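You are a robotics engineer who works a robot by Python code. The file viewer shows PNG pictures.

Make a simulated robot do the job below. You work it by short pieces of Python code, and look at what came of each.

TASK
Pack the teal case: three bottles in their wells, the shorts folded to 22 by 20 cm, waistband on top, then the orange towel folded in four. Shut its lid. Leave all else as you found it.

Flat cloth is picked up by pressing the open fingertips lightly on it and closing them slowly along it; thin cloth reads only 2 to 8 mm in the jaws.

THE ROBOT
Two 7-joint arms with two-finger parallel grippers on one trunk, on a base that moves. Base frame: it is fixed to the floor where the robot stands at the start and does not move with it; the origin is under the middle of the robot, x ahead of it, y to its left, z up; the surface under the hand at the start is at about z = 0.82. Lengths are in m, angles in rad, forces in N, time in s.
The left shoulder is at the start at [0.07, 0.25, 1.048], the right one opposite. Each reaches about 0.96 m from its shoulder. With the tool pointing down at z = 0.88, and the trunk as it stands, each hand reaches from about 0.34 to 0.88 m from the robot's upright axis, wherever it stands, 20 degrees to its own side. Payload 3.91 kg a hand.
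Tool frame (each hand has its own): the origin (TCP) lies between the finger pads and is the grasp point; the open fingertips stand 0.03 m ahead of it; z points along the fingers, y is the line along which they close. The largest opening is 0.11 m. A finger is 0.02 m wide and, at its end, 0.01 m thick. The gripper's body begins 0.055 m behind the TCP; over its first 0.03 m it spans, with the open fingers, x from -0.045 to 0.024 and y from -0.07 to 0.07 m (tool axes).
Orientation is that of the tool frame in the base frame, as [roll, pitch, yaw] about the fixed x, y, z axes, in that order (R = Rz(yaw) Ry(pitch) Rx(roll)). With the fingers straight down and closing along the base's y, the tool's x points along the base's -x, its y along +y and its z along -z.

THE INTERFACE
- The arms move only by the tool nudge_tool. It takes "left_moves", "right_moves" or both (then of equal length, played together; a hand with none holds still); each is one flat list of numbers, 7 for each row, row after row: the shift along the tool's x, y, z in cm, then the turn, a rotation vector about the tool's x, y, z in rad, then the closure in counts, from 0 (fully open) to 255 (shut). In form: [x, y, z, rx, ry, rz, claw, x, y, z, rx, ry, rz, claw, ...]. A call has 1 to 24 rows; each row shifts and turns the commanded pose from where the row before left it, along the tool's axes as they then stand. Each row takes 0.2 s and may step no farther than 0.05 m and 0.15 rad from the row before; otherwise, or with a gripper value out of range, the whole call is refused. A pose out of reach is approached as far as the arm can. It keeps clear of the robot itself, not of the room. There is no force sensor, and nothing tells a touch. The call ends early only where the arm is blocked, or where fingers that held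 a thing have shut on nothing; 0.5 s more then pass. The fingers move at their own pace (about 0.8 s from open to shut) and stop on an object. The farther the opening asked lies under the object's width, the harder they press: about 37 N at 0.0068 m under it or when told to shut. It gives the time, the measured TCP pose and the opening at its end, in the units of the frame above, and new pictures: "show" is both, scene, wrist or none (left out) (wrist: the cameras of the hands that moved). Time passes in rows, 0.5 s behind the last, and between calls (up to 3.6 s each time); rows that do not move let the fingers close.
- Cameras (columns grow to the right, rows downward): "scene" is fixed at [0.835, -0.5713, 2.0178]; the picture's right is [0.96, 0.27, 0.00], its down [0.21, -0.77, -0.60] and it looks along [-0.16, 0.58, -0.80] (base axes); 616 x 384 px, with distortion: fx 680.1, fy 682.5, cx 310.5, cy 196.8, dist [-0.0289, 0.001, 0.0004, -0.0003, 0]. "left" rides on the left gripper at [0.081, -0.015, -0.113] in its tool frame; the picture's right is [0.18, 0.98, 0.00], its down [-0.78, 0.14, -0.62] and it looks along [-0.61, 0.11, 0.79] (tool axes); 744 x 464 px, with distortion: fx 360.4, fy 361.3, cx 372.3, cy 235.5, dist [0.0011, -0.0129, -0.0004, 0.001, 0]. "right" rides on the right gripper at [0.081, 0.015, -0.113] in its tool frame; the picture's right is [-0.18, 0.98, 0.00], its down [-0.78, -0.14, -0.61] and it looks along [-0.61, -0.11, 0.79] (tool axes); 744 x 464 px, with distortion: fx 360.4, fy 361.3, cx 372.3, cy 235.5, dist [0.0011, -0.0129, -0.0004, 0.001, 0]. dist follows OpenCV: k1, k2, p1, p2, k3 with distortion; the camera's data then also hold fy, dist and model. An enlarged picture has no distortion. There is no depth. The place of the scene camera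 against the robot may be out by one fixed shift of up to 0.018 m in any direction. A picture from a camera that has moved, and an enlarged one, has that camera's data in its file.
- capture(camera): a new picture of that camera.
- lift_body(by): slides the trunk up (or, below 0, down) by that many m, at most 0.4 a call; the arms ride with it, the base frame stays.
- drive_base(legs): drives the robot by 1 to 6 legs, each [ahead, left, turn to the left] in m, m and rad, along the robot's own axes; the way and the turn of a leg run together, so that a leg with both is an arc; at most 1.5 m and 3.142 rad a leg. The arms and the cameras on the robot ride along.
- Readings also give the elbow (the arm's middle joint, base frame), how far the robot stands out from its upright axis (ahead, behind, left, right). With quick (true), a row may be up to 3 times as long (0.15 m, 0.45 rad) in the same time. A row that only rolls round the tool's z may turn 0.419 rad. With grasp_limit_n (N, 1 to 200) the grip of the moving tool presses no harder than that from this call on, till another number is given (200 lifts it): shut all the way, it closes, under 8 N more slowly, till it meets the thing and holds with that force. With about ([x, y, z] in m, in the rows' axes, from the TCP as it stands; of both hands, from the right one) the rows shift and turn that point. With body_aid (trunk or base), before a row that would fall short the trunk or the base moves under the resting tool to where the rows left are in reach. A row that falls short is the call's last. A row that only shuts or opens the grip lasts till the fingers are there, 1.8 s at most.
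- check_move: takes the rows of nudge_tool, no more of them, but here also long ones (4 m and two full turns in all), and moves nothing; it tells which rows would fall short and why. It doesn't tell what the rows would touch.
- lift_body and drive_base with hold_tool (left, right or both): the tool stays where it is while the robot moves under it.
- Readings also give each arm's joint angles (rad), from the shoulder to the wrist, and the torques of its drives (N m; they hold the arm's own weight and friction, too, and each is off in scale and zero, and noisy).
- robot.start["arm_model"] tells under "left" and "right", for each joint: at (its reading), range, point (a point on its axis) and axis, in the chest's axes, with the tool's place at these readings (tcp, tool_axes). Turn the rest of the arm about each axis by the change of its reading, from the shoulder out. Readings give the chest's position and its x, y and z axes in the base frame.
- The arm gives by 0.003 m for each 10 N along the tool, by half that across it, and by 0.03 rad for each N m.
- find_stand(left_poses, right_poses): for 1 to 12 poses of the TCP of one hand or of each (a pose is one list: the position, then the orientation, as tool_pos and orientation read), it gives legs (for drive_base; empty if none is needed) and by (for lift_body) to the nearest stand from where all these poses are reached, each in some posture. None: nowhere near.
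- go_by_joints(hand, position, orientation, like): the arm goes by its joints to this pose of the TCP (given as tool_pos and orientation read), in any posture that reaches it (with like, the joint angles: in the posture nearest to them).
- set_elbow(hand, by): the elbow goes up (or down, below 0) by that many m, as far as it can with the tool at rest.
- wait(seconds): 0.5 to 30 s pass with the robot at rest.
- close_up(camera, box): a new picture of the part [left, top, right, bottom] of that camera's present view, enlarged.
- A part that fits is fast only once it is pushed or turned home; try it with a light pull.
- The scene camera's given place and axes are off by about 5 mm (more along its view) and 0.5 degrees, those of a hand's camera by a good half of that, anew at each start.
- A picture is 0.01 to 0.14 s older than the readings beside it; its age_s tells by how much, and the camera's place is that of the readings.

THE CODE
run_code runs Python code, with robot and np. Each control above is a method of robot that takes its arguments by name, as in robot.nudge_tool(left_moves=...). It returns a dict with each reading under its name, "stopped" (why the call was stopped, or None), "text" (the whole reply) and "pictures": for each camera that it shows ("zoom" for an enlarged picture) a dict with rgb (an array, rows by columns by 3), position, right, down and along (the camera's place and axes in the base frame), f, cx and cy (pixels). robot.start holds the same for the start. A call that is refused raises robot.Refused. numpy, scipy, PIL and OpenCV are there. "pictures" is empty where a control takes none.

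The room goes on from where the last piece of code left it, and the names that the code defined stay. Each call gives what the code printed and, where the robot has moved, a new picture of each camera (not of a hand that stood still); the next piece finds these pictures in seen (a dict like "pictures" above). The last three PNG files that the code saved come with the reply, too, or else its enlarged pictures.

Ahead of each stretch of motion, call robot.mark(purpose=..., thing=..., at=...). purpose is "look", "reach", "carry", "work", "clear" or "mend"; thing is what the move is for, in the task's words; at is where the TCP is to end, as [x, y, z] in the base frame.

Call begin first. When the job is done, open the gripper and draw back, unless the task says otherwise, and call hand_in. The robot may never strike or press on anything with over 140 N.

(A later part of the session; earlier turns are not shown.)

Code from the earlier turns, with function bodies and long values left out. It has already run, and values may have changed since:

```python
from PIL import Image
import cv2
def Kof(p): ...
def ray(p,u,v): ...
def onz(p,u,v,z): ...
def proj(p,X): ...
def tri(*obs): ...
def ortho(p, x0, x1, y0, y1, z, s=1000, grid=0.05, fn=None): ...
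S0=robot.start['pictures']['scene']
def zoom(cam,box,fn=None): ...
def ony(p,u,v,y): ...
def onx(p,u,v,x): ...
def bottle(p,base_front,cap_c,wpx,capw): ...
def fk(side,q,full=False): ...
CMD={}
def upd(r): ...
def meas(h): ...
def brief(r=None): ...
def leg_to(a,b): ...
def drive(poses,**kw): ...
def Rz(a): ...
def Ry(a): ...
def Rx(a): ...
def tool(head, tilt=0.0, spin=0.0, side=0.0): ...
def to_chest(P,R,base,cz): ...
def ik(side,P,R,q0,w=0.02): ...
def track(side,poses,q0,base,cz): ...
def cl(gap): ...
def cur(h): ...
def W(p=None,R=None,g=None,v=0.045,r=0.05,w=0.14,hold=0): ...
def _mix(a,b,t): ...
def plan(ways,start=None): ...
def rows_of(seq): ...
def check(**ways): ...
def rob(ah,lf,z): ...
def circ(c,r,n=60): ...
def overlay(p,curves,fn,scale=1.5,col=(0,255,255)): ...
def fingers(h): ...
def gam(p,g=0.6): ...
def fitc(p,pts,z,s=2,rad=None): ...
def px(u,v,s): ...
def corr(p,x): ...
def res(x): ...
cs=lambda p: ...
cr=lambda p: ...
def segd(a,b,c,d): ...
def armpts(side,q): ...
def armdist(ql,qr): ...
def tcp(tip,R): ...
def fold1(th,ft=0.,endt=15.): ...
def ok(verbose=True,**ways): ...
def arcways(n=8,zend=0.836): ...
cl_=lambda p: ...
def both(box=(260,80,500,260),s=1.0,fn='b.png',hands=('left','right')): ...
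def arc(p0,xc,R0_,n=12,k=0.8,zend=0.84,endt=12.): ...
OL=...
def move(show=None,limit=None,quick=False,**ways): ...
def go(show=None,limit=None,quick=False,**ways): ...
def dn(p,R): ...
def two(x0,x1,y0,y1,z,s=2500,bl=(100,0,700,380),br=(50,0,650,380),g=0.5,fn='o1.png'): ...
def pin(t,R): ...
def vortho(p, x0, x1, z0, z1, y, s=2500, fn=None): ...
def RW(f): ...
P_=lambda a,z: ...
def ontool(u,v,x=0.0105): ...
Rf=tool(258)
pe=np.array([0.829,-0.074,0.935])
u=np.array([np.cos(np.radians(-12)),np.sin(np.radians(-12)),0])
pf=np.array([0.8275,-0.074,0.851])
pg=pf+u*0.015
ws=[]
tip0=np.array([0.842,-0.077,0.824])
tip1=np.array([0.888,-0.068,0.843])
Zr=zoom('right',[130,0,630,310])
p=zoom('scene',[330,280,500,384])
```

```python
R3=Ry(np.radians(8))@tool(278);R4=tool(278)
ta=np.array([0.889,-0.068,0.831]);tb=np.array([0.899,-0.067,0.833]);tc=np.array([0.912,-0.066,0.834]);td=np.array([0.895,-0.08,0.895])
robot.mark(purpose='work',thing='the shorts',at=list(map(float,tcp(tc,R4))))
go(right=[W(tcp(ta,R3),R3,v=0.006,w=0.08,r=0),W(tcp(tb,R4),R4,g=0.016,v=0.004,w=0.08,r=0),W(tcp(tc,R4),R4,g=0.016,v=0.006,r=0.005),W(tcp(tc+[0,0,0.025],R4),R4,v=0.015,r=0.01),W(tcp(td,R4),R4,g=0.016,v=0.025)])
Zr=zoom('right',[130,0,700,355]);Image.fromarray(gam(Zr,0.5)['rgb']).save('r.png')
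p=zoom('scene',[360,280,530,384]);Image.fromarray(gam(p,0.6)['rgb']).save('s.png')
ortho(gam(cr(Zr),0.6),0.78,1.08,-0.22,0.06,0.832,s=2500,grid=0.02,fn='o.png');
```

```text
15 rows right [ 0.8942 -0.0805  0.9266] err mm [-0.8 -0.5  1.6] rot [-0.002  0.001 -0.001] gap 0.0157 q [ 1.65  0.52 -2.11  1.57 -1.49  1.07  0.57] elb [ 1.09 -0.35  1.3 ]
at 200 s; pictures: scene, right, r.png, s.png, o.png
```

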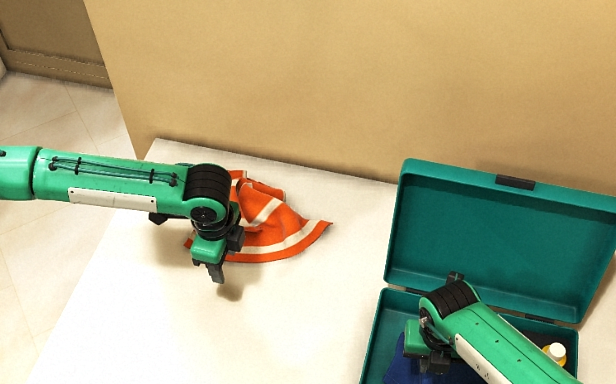

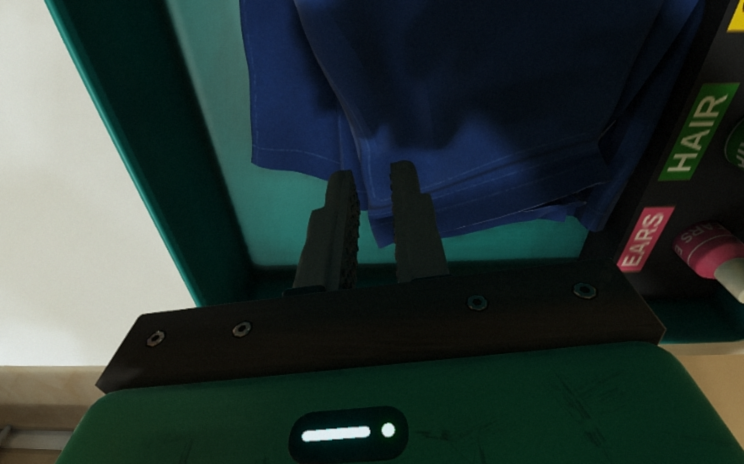

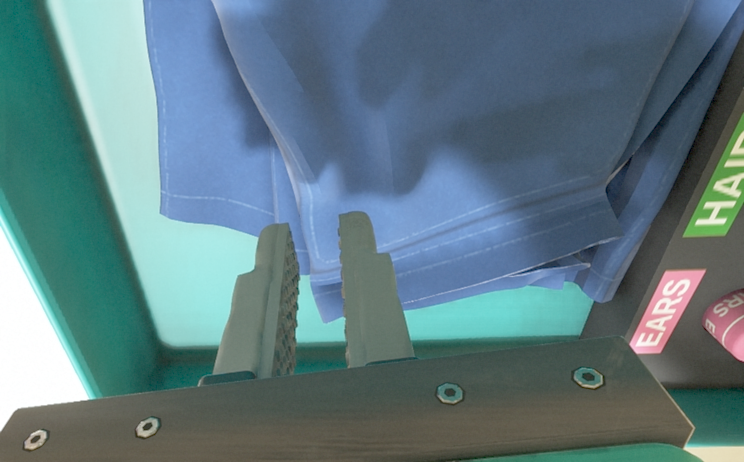

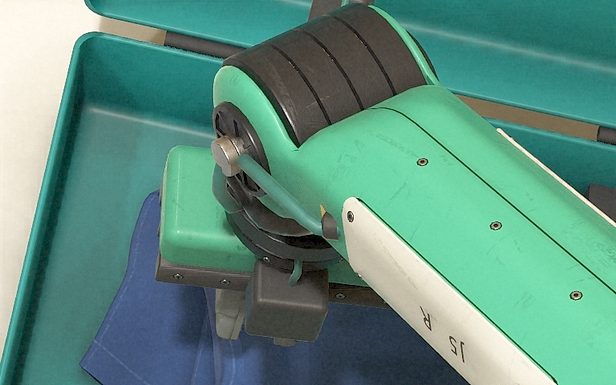

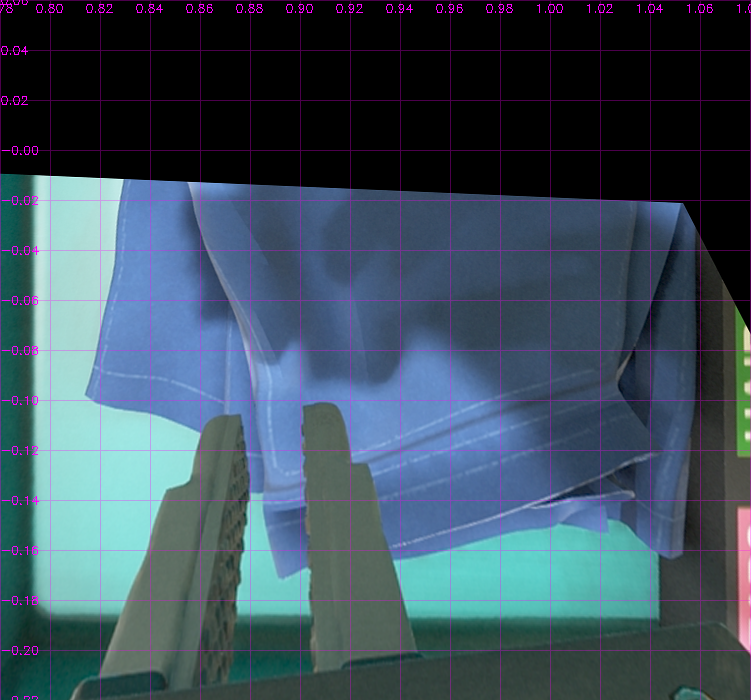

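```python
import os,glob
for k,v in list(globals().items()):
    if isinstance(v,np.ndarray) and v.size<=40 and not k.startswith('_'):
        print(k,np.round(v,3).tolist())
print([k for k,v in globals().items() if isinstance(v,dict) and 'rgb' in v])
print(os.getcwd(),sorted(glob.glob('*.png'))[:80])
```

```text
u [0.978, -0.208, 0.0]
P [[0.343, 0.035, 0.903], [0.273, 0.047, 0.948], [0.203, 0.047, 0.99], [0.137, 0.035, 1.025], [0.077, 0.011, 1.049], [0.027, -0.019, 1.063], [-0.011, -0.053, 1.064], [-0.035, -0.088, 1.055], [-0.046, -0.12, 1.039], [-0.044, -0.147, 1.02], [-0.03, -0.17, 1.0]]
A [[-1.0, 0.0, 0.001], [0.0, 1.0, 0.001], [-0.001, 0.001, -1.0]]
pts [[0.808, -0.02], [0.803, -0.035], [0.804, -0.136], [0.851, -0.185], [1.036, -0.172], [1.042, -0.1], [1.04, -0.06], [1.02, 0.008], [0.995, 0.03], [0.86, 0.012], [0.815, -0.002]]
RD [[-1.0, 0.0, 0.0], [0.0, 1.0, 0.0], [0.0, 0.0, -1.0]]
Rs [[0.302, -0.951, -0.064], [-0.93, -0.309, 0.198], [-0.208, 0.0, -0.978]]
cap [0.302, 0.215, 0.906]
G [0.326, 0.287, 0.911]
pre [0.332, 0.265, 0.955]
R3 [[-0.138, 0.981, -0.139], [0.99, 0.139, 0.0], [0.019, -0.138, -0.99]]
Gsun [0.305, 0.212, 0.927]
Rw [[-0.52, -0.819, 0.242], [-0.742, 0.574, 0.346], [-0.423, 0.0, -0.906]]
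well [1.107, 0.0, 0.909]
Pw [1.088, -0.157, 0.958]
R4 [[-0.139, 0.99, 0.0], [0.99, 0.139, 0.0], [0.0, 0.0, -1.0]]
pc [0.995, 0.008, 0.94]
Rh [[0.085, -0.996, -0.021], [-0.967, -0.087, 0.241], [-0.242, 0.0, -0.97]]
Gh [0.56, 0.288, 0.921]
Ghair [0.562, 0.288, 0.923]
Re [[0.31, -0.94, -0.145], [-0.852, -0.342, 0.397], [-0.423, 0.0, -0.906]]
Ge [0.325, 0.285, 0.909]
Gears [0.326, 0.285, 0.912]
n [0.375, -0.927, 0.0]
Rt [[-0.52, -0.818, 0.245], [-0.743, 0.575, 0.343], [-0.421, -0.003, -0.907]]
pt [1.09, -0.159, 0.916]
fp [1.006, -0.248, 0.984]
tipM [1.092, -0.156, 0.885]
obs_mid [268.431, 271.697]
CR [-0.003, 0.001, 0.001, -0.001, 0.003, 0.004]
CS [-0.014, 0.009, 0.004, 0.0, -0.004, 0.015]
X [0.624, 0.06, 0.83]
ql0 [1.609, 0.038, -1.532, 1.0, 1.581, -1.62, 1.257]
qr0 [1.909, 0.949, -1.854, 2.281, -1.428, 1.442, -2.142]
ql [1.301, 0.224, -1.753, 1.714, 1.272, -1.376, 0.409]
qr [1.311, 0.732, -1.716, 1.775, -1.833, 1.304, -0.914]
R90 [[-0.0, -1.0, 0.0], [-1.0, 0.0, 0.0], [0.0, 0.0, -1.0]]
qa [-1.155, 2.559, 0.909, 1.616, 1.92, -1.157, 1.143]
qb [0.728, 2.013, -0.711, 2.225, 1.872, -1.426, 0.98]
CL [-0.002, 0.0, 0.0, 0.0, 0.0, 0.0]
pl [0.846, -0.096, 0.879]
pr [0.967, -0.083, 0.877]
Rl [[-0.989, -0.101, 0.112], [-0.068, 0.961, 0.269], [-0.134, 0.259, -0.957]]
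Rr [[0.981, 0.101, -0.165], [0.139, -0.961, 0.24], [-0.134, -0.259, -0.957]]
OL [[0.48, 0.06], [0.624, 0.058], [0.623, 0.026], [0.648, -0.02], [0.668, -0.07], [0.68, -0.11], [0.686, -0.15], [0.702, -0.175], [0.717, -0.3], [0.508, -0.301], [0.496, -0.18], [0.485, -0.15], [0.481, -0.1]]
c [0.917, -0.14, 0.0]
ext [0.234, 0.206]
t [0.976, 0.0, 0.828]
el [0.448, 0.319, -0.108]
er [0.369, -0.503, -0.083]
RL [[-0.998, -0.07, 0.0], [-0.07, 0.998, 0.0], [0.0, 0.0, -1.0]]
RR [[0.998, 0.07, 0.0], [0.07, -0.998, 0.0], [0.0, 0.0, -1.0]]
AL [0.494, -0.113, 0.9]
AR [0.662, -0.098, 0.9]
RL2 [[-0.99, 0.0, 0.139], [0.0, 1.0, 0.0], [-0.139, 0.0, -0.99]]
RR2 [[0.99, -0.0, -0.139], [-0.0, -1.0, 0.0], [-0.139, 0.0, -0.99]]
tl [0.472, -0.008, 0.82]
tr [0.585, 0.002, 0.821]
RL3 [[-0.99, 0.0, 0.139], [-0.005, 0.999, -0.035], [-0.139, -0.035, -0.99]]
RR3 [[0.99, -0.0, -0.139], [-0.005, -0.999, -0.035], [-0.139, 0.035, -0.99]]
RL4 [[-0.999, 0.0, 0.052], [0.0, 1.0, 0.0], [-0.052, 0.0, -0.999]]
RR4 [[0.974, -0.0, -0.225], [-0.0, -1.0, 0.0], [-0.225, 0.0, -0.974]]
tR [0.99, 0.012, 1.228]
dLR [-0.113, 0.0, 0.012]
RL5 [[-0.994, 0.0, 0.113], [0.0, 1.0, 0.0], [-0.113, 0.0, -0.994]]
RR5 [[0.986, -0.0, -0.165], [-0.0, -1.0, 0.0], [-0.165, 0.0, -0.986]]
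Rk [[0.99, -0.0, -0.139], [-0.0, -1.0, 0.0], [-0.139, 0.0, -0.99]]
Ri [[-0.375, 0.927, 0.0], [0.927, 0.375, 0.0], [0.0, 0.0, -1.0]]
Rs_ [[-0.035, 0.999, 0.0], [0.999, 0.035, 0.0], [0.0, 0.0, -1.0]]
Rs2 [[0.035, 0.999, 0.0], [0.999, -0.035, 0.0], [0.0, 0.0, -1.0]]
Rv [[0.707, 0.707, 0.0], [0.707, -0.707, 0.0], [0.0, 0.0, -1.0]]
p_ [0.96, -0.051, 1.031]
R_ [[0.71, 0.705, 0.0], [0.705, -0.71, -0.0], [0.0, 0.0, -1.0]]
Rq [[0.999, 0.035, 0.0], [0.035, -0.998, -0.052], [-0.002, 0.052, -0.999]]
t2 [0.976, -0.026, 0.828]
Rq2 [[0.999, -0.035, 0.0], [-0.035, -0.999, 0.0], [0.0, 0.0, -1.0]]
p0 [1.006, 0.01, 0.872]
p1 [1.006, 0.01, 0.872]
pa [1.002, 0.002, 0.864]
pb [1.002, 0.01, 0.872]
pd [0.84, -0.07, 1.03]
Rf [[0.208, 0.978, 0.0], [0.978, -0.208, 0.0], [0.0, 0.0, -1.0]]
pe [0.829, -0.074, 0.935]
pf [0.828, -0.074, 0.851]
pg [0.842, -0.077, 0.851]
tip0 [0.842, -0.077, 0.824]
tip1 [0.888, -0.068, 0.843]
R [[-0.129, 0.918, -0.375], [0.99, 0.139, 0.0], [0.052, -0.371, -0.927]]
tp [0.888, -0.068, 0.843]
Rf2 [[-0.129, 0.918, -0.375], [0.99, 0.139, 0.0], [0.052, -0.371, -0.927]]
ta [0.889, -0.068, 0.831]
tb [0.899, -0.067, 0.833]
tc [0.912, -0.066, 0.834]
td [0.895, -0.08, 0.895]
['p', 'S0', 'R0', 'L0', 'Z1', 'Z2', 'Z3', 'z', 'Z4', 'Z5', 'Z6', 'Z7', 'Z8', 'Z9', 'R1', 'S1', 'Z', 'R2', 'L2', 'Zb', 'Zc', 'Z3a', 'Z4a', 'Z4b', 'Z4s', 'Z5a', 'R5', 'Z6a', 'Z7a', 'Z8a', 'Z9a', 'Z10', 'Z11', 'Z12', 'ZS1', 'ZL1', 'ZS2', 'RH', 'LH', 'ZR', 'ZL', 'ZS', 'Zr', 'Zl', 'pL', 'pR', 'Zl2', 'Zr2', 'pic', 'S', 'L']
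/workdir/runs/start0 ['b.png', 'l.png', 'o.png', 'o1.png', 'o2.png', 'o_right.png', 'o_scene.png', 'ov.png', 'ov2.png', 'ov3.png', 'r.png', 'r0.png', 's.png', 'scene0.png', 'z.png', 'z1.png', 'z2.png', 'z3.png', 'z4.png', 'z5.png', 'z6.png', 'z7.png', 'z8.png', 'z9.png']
at 200 s; pictures: none, as the robot has not moved
```

```python
def dens(P,k=20):
    return np.vstack([np.linspace(P[i],P[(i+1)%len(P)],k,endpoint=False) for i in range(len(P))])
D=dens(OL)
for ang in (-5,0,4,8,12,16):
    row=[]
    for yf in (-0.105,-0.12,-0.135):
        a=np.radians(ang);d=np.array([np.cos(a),np.sin(a)]);nn=np.array([-d[1],d[0]]);o=np.array([0.58,yf])
        s_=(D-o)@nn;F=D-2*np.maximum(s_,0)[:,None]*nn
        (cx_,cy_),(w_,h_),an=cv2.minAreaRect((F*1000).astype(np.float32))
        row.append((round(w_),round(h_),round(an), round(np.ptp(F@d)*1000), round(np.ptp(F@nn)*1000)))
    print(ang,row)
Image.fromarray(gam(Zr,0.45)['rgb']).resize((1488,928),Image.BICUBIC).save('r.png')
Zq=zoom('right',[420,90,680,252]);Image.fromarray(gam(Zq,0.4)['rgb']).save('z.png')
```

```text
-5 [(199, 267, 86, 267, 201), (186, 267, 85, 267, 186), (196, 268, 85, 267, 196)]
0 [(196, 237, 90, 237, 196), (237, 181, 0, 237, 181), (195, 237, 90, 237, 195)]
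4 [(221, 204, 4, 221, 204), (222, 188, 4, 221, 188), (214, 201, 8, 221, 201)]
8 [(211, 212, 8, 211, 212), (211, 197, 8, 211, 197), (211, 206, 9, 211, 206)]
12 [(211, 218, 9, 216, 219), (212, 204, 9, 216, 204), (216, 211, 12, 216, 211)]
16 [(211, 224, 9, 221, 225), (215, 211, 11, 221, 211), (221, 214, 16, 221, 214)]
at 200 s; pictures: r.png, z.png
```

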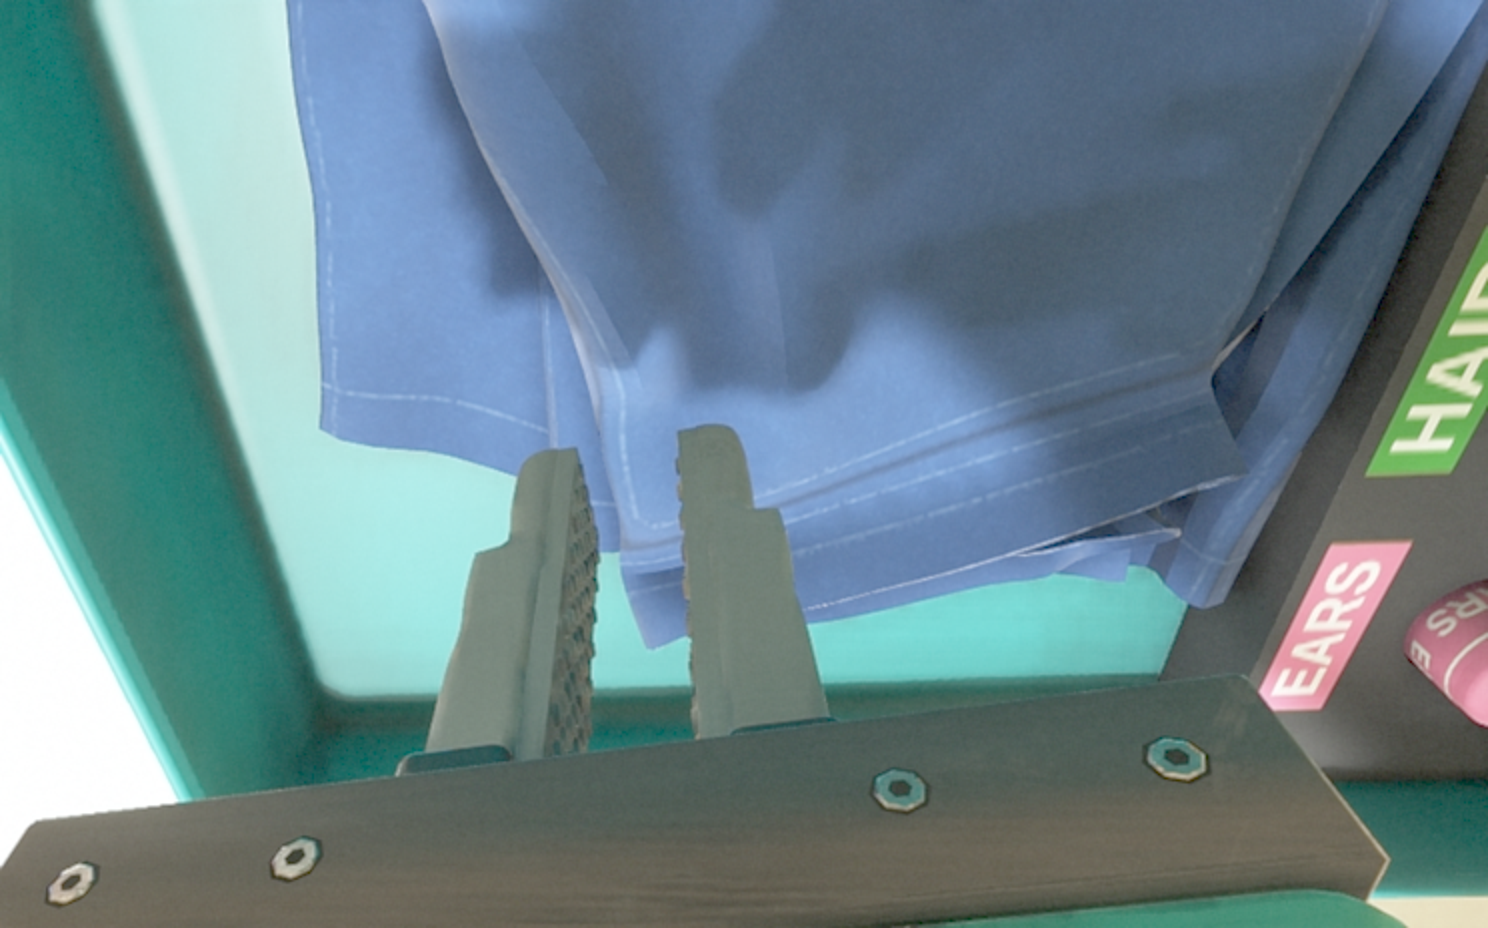

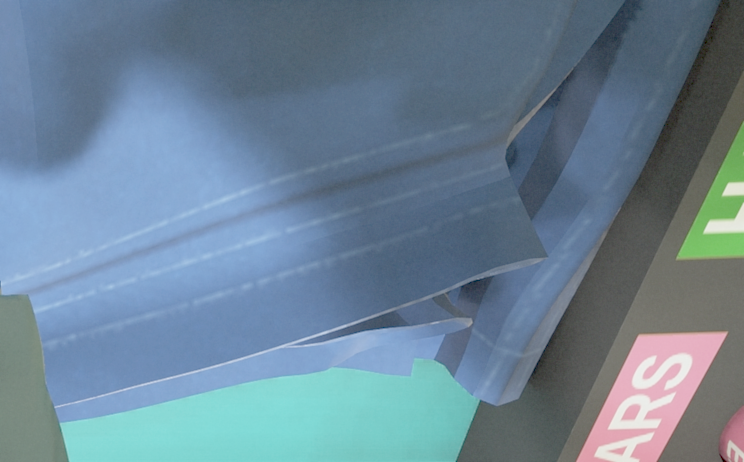

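```python
Rp=Ry(np.radians(-12))@tool(272)
s0=np.array([0.8955,-0.102,0.828]);sd=np.array([-0.048,0.013,0])
robot.mark(purpose='work',thing='the shorts',at=list(map(float,tcp(s0+sd*0.5,Rp))))
go(right=[W(tcp(s0+[-0.002,0,0.025],Rp),Rp,g=0.025,v=0.025,r=0.01),W(tcp(s0,Rp),Rp,v=0.008,r=0)])
Z0_=zoom('right',[180,60,560,297])
go(right=[W(tcp(s0+sd*0.5,Rp),Rp,v=0.006)])
Z1_=zoom('right',[180,60,560,297])
Image.fromarray(np.hstack([gam(Z0_,0.45)['rgb'],gam(Z1_,0.45)['rgb']])).save('r.png')
p=zoom('scene',[330,280,500,384]);ortho(gam(cs(p),0.6),0.77,1.07,-0.13,0.07,0.83,s=2500,grid=0.02,fn='o.png');
```

```text
6 rows right [ 0.8886 -0.1021  0.8604] err mm [-0.7 -0.1  3.1] rot [-0.004 -0.003 -0.003] gap 0.0254 q [ 1.53  0.44 -2.16  1.56 -1.76  1.13  0.9 ] elb [ 1.06 -0.32  1.26]
6 rows right [ 0.8662 -0.0959  0.8601] err mm [ 0.9 -0.4  2.8] rot [ 0.002 -0.007 -0.003] gap 0.025 q [ 1.52  0.39 -2.14  1.54 -1.76  1.15  0.93] elb [ 1.05 -0.31  1.26]
at 204 s; pictures: scene, right, r.png, o.png
```

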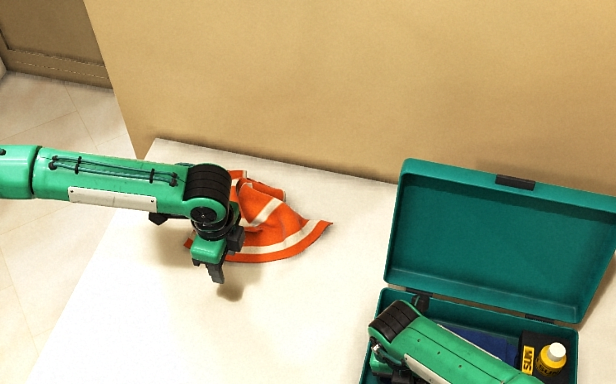

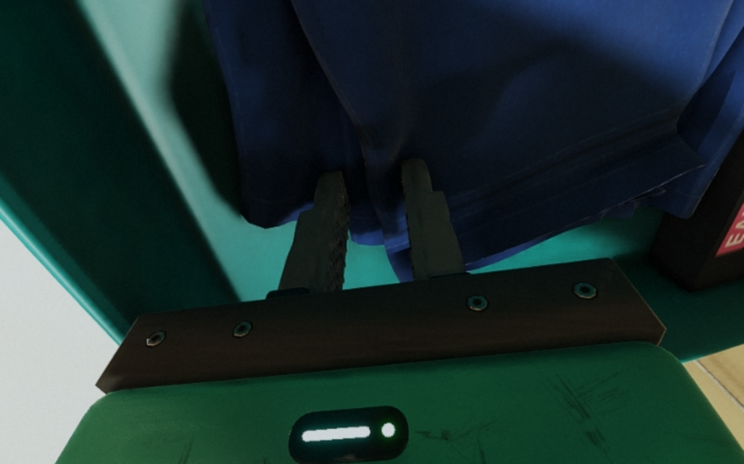

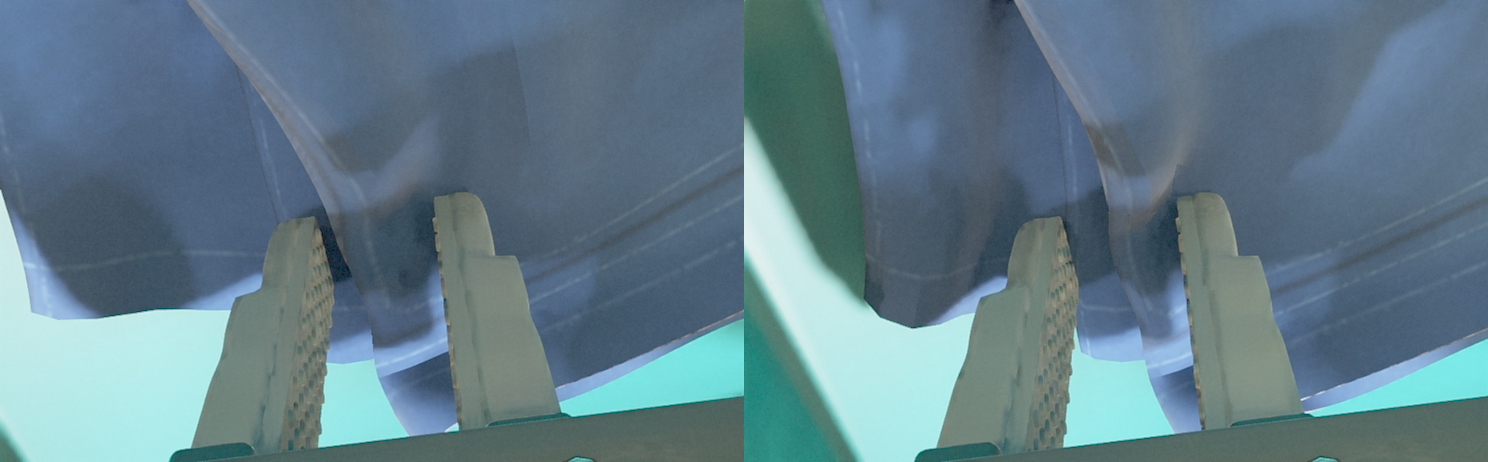

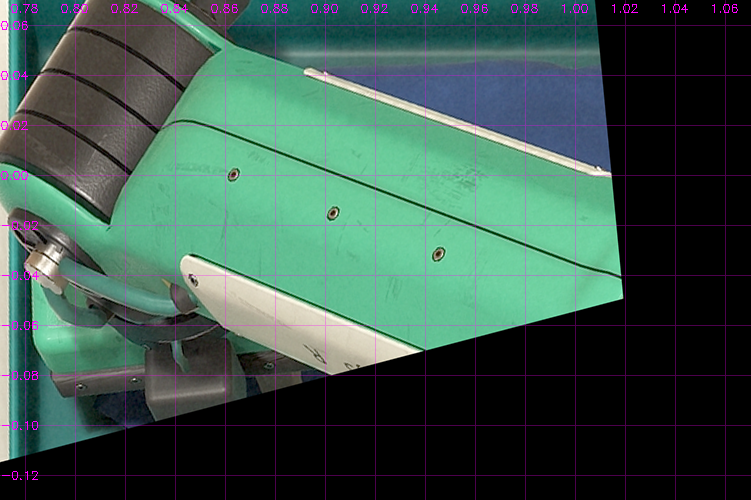

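```python
Zs=zoom('right',[160,0,744,364])
a=ortho(gam(cr(Zr),0.45),0.79,1.08,-0.20,-0.01,0.828,s=3500,grid=0.02)
b=ortho(gam(cr(Zs),0.45),0.79,1.08,-0.20,-0.01,0.828,s=3500,grid=0.02)
Image.fromarray(np.vstack([a,b])).save('o.png')
Zq=zoom('right',[500,90,744,242]);Image.fromarray(gam(Zq,0.4)['rgb']).save('z.png')
```

```text
at 204 s; pictures: o.png, z.png
```

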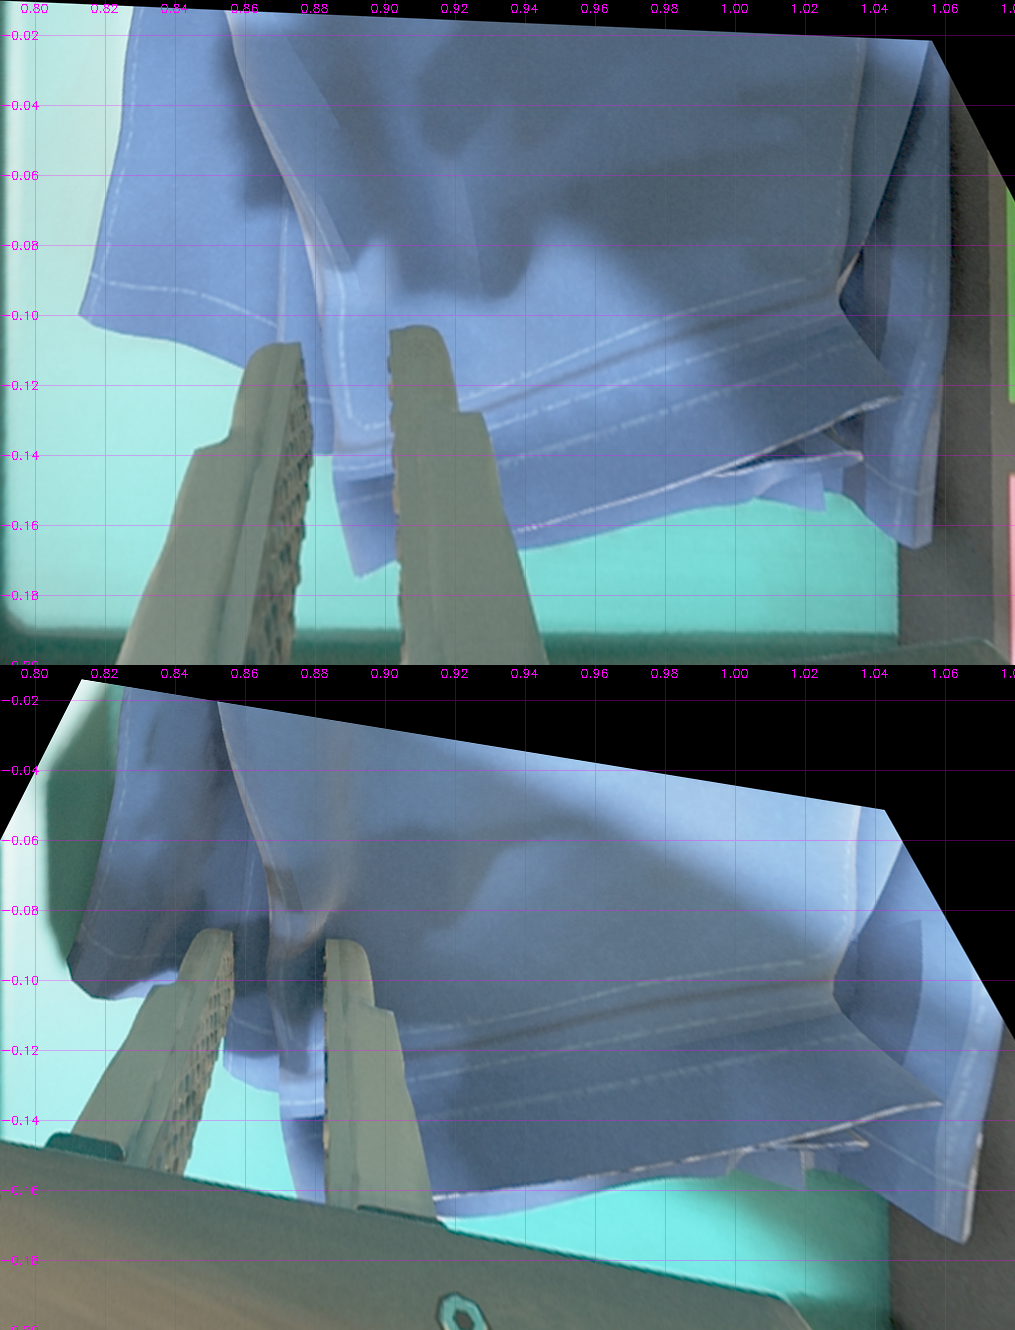

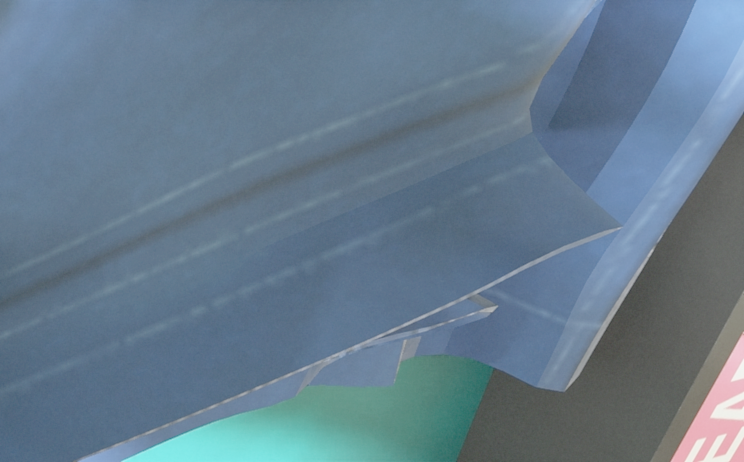

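```python
Rp2=Ry(np.radians(-8))@tool(268)
c0=CMD['right'][0].copy()
s1=np.array([0.869,-0.131,0.852])
robot.mark(purpose='reach',thing='the shorts',at=list(map(float,tcp([0.869,-0.131,0.826],Rp2))))
go(right=[W(c0+[0,0,0.024],Rp,v=0.012,r=0.012),W(tcp(s1,Rp2),Rp2,g=0.037,v=0.015)])
Zs=zoom('right',[200,20,560,245])
ortho(gam(cr(Zs),0.45),0.80,0.94,-0.18,-0.05,0.829,s=6000,grid=0.01,fn='o.png');
Image.fromarray(gam(Zs,0.45)['rgb']).save('r.png')
```

```text
6 rows right [ 0.8639 -0.1311  0.8835] err mm [-0.9 -0.1  1.8] rot [-0.002  0.003  0.005] gap 0.0383 q [ 1.56  0.49 -2.12  1.7  -1.76  1.13  1.02] elb [ 1.08 -0.34  1.27]
at 206 s; pictures: scene, right, o.png, r.png
```

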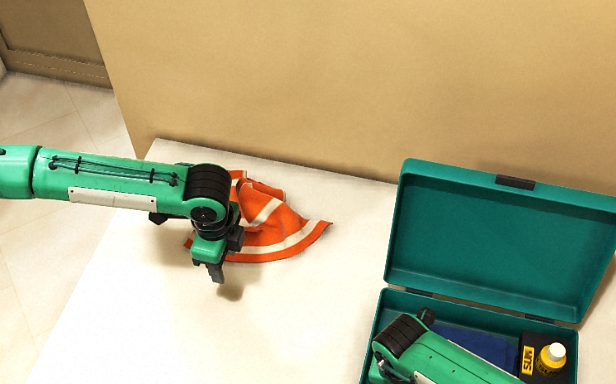

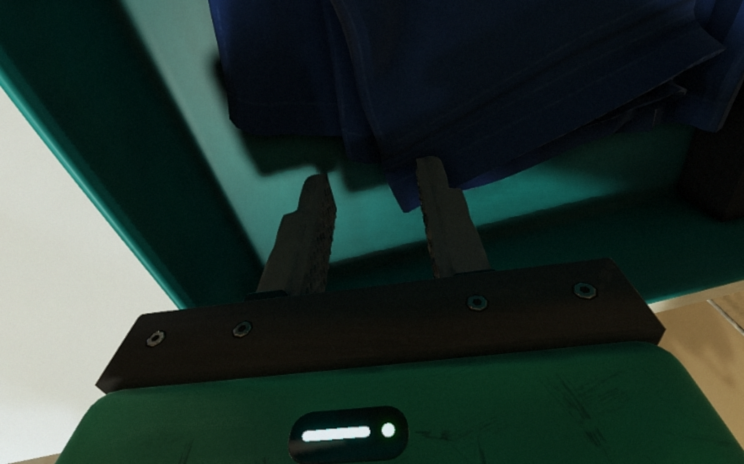

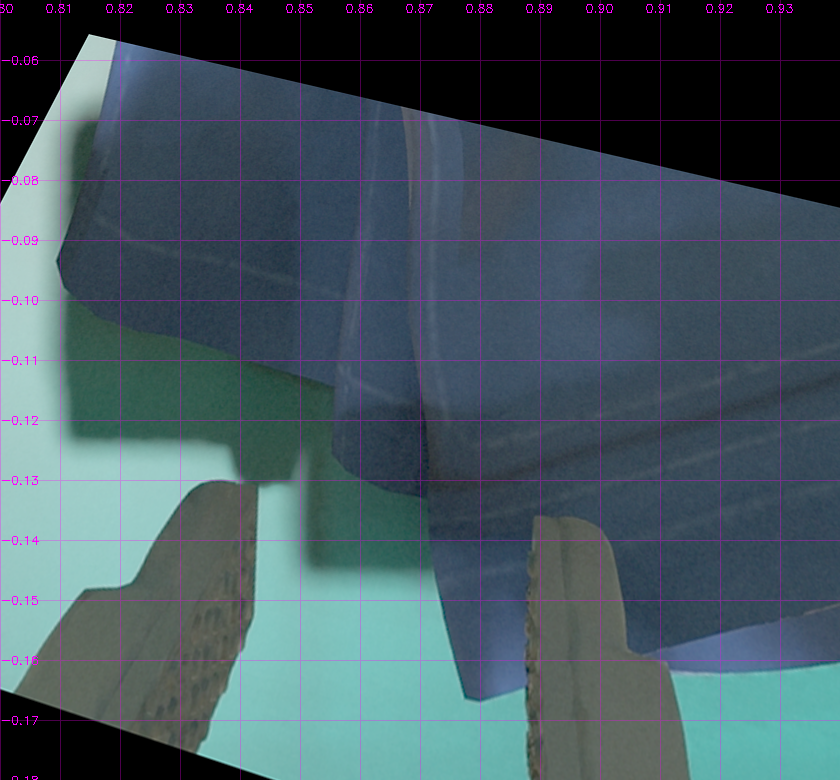

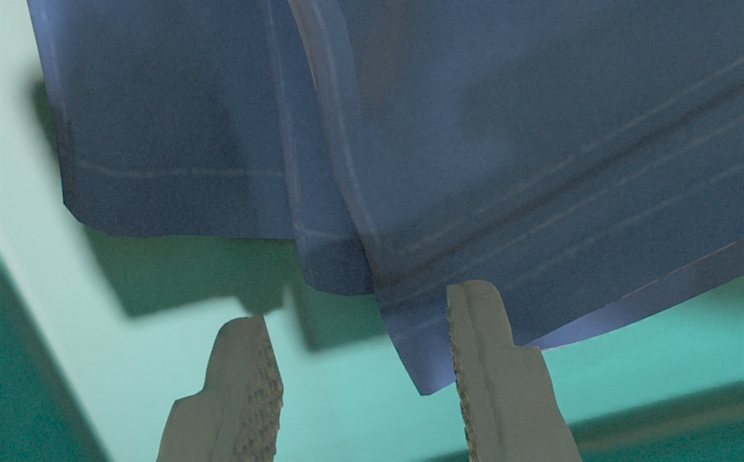

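```python
Rp2=Ry(np.radians(-8))@tool(266)
s2=np.array([0.8705,-0.1295,0.825]);uy=Rp2[:,1]*np.sign(Rp2[0,1])
s3=s2+uy*0.0185
robot.mark(purpose='work',thing='the shorts',at=list(map(float,tcp(s3,Rp2))))
go(right=[W(tcp(s2,Rp2),Rp2,g=0.037,v=0.009,r=0),W(tcp(s3,Rp2),Rp2,g=0.0,v=0.003,r=0,hold=2)])
Z0_=zoom('right',[180,40,560,277])
s4=s3+[-0.015,0.004,0.014]
go(right=[W(tcp(s4,Rp2),Rp2,v=0.007)])
Z1_=zoom('right',[180,40,560,277])
Image.fromarray(np.hstack([gam(Z0_,0.45)['rgb'],gam(Z1_,0.45)['rgb']])).save('r.png')
Zs=zoom('right',[160,0,744,364])
ortho(gam(cr(Zs),0.45),0.79,1.08,-0.20,-0.01,0.828,s=3500,grid=0.02,fn='o.png');
```

```text
15 rows right [ 0.882  -0.1297  0.8631] err mm [-2.6  1.1  5.8] rot [0.008 0.004 0.004] gap 0.0042 q [ 1.53  0.51 -2.14  1.67 -1.78  1.09  1.02] elb [ 1.08 -0.34  1.26]
4 rows right [ 0.8694 -0.1272  0.8729] err mm [-0.2 -0.4  1.6] rot [0.002 0.002 0.004] gap 0.0034 q [ 1.54  0.49 -2.13  1.68 -1.76  1.12  1.04] elb [ 1.08 -0.34  1.26]
at 210 s; pictures: scene, right, r.png, o.png
```

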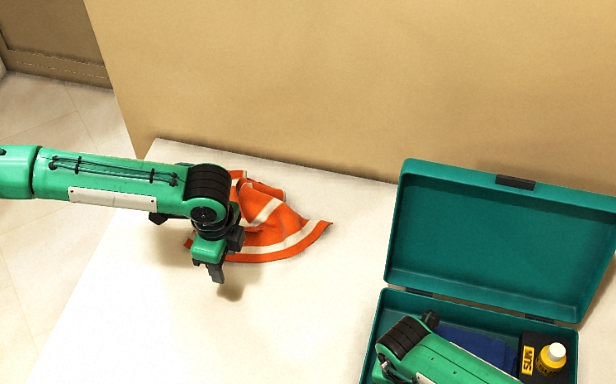

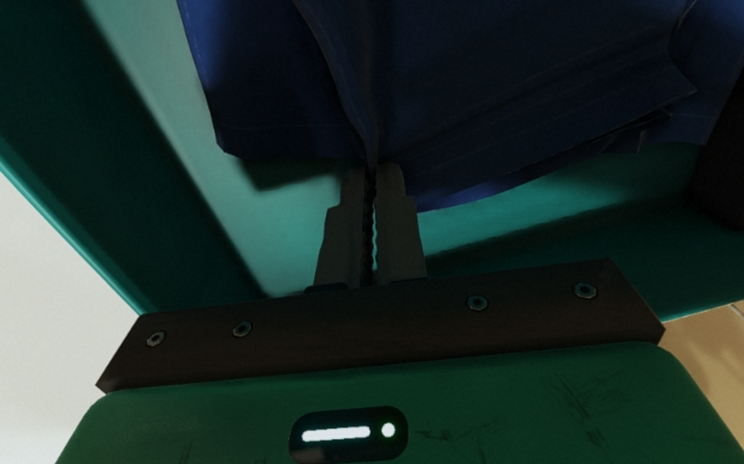

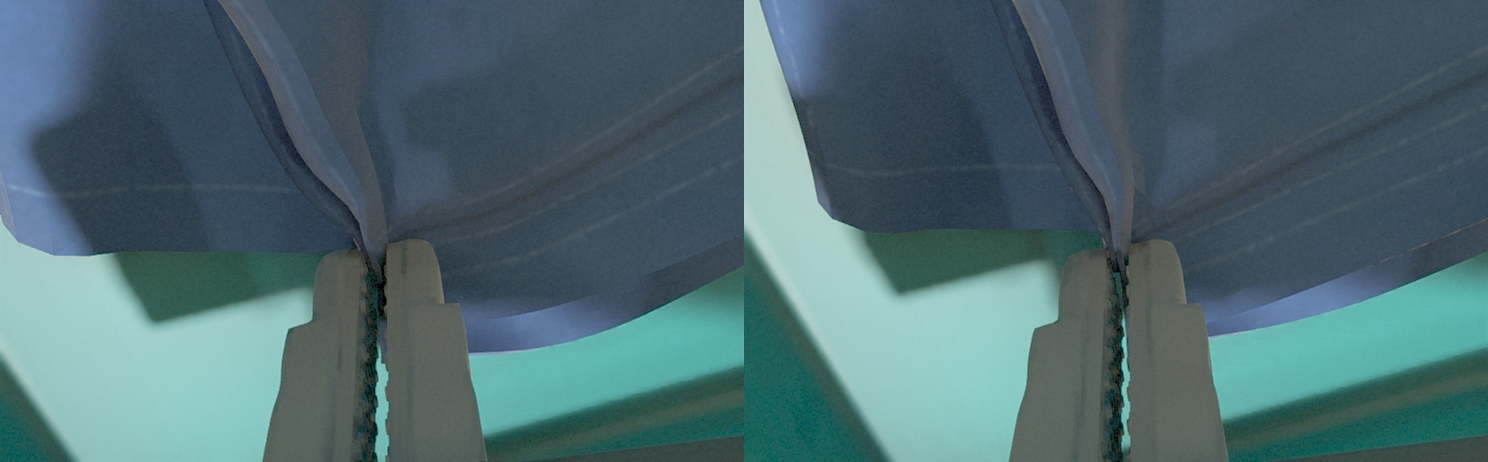

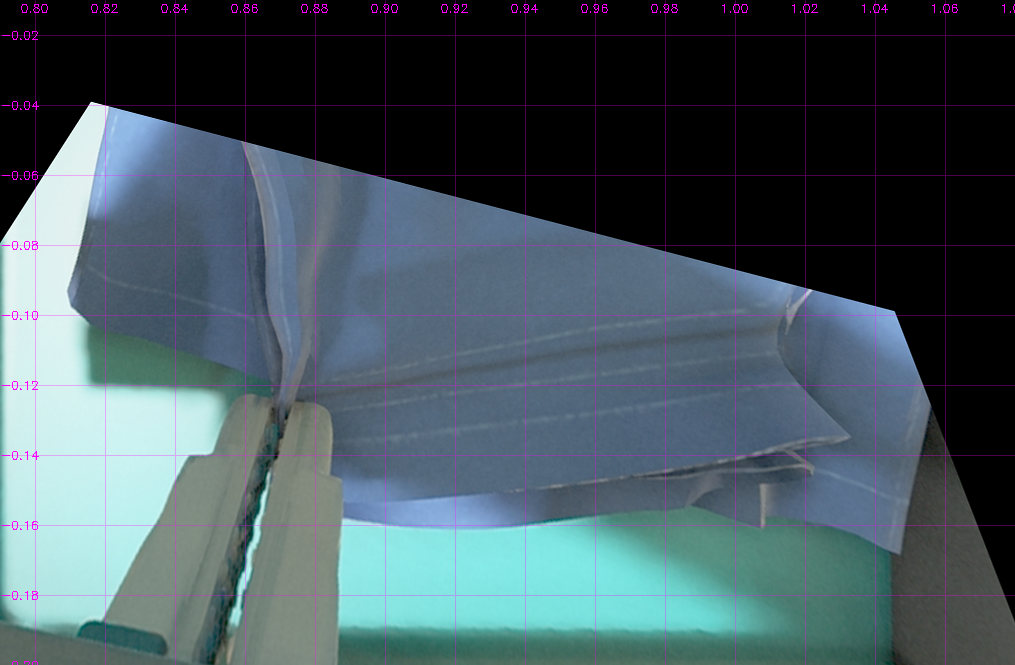

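```python
s5=s4+[-0.030,0.006,0.0]
Rp3=Ry(np.radians(-8))@tool(260)
robot.mark(purpose='work',thing='the shorts',at=list(map(float,tcp(s5,Rp3))))
go(right=[W(tcp(s5,Rp3),Rp3,v=0.007)])
Zs=zoom('right',[160,0,744,364])
a=ortho(gam(cr(Zs),0.45),0.78,1.08,-0.20,-0.01,0.828,s=3000,grid=0.02);
p=zoom('scene',[370,280,540,384]);b=ortho(gam(cs(p),0.6),0.78,1.08,-0.07,0.07,0.83,s=3000,grid=0.02)
Image.fromarray(np.vstack([b,a])).save('o.png')
```

```text
6 rows right [ 0.839  -0.1212  0.873 ] err mm [-0.6 -0.4  1.7] rot [-0.001 -0.004  0.001] gap 0.0034 q [ 1.53  0.43 -2.1   1.66 -1.76  1.14  1.19] elb [ 1.06 -0.32  1.26]
at 212 s; pictures: scene, right, o.png
```

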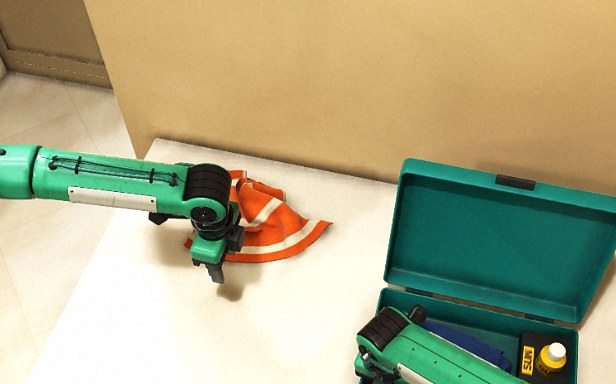

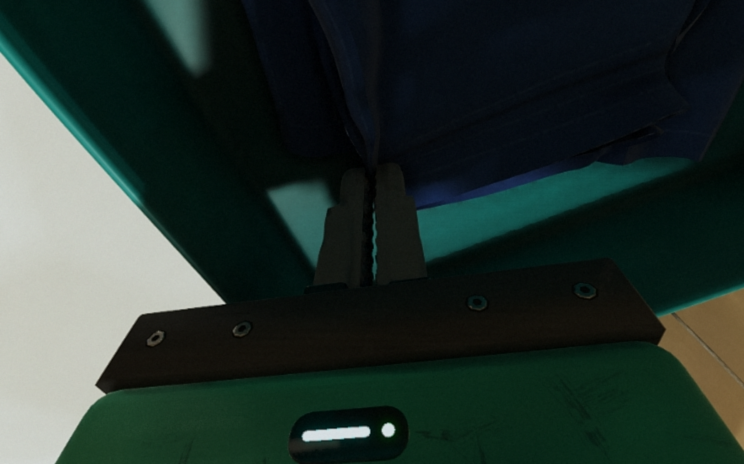

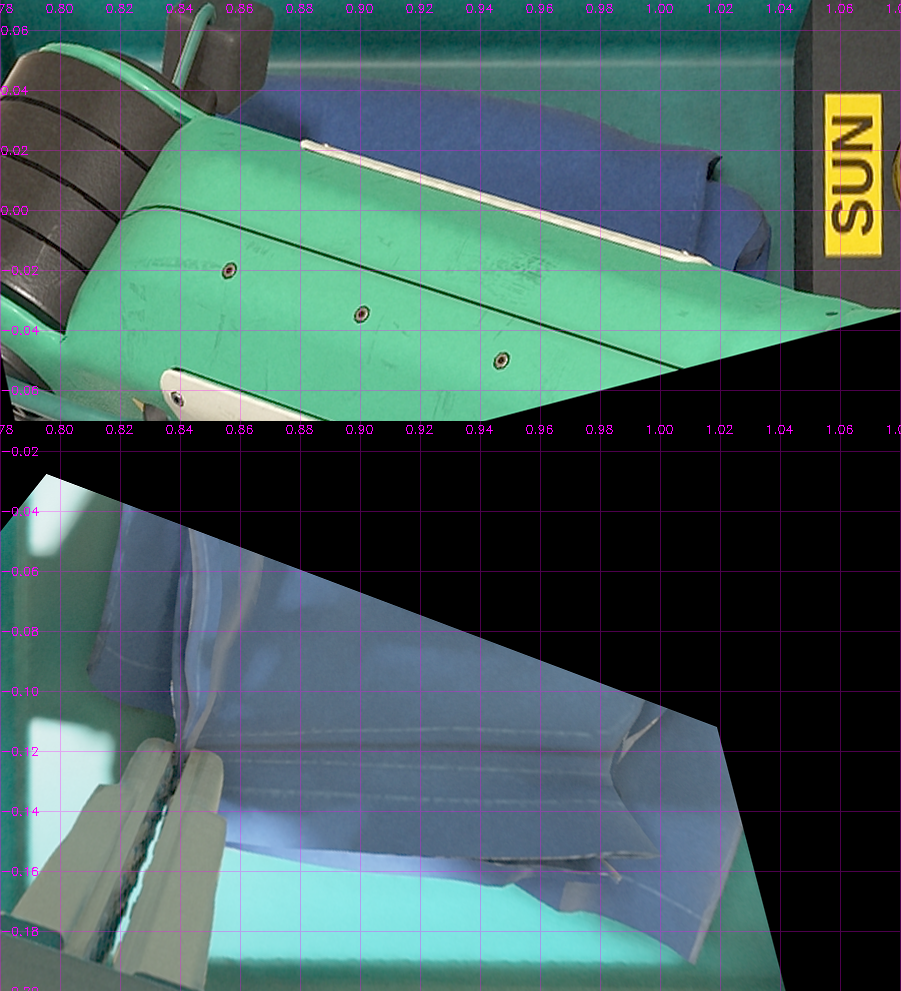

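```python
s6=s5+[-0.002,0,-0.008]
pu=np.array([0.86,-0.06,1.01])
robot.mark(purpose='clear',thing='the shorts',at=list(map(float,pu)))
Rp4=Ry(np.radians(-4))@tool(260)
go(right=[W(tcp(s6,Rp3),Rp3,v=0.006,r=0),W(tcp(s6+[-0.008,0,0.006],Rp4),Rp4,g=0.024,v=0.003,r=0.003),W(tcp(s6+[-0.008,0,0.04],Rp4),Rp4,g=0.028,v=0.012,r=0.02),W(pu,tool(268),g=0.04,v=0.035)])
Zs=zoom('right',[200,0,700,311])
a=ortho(gam(cr(Zs),0.5),0.78,1.08,-0.22,0.06,0.832,s=3000,grid=0.02,fn='o.png');
Image.fromarray(gam(Zs,0.5)['rgb']).save('r.png')
```

```text
12 rows right [ 0.8587 -0.0599  1.0113] err mm [-1.3  0.1  1.3] rot [-0.003 -0.003  0.   ] gap 0.0385 q [ 1.69  0.49 -1.95  1.57 -1.46  1.25  0.78] elb [ 1.08 -0.34  1.32]
at 215 s; pictures: scene, right, o.png, r.png
```

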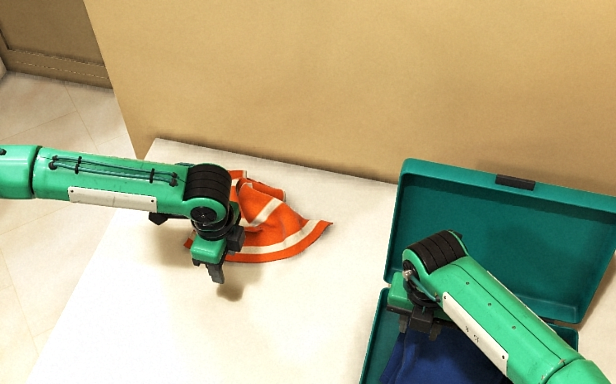

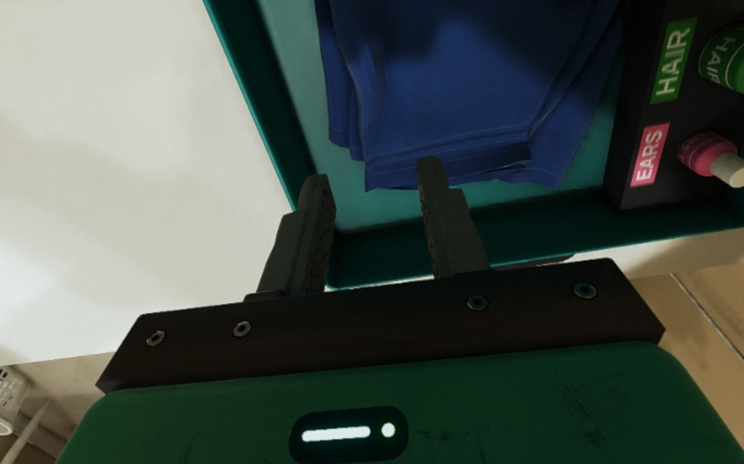

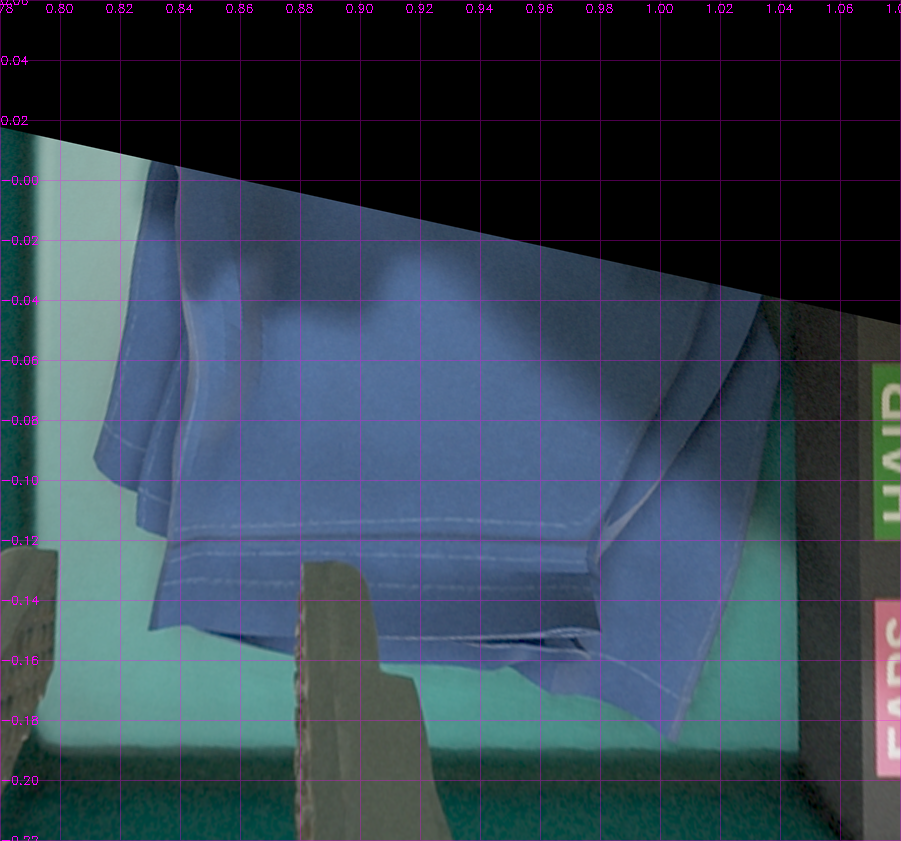

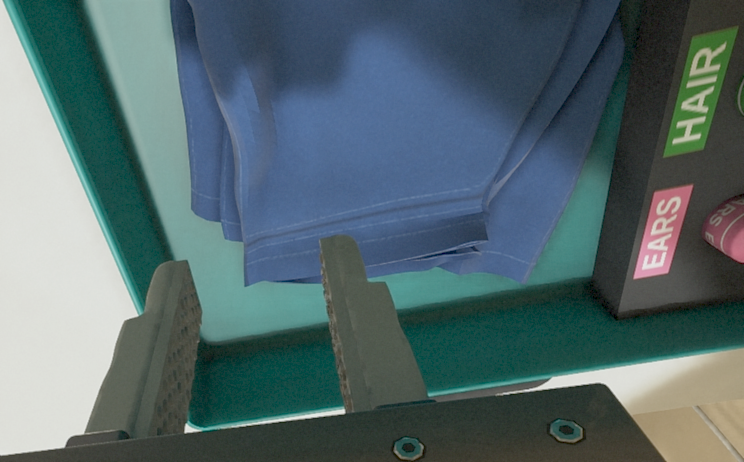

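```python
Zsh_front=Zs
Zl=zoom('left',[440,0,744,290])
p=zoom('scene',[170,150,350,275])
a=ortho(gam(cl_(Zl),0.9),0.30,0.70,0.02,0.36,0.825,s=1800,grid=0.02)
b=ortho(gam(cs(p),0.9),0.30,0.70,0.02,0.36,0.825,s=1800,grid=0.02)
Image.fromarray(np.hstack([a,b])).save('o.png')
Image.fromarray(p['rgb']).save('s.png')
c=ortho(gam(cs(S0),0.9),0.30,0.70,0.02,0.36,0.825,s=1800,grid=0.02,fn='o2.png')
print(towL,towR)
print(robot.start['arm_model']['left'])
```

```text
Traceback (most recent call last):
  File "code88", line 9, in <module>
    print(towL,towR)
          ^^^^
NameError: name 'towL' is not defined
at 215 s; pictures: o.png, s.png, o2.png
```

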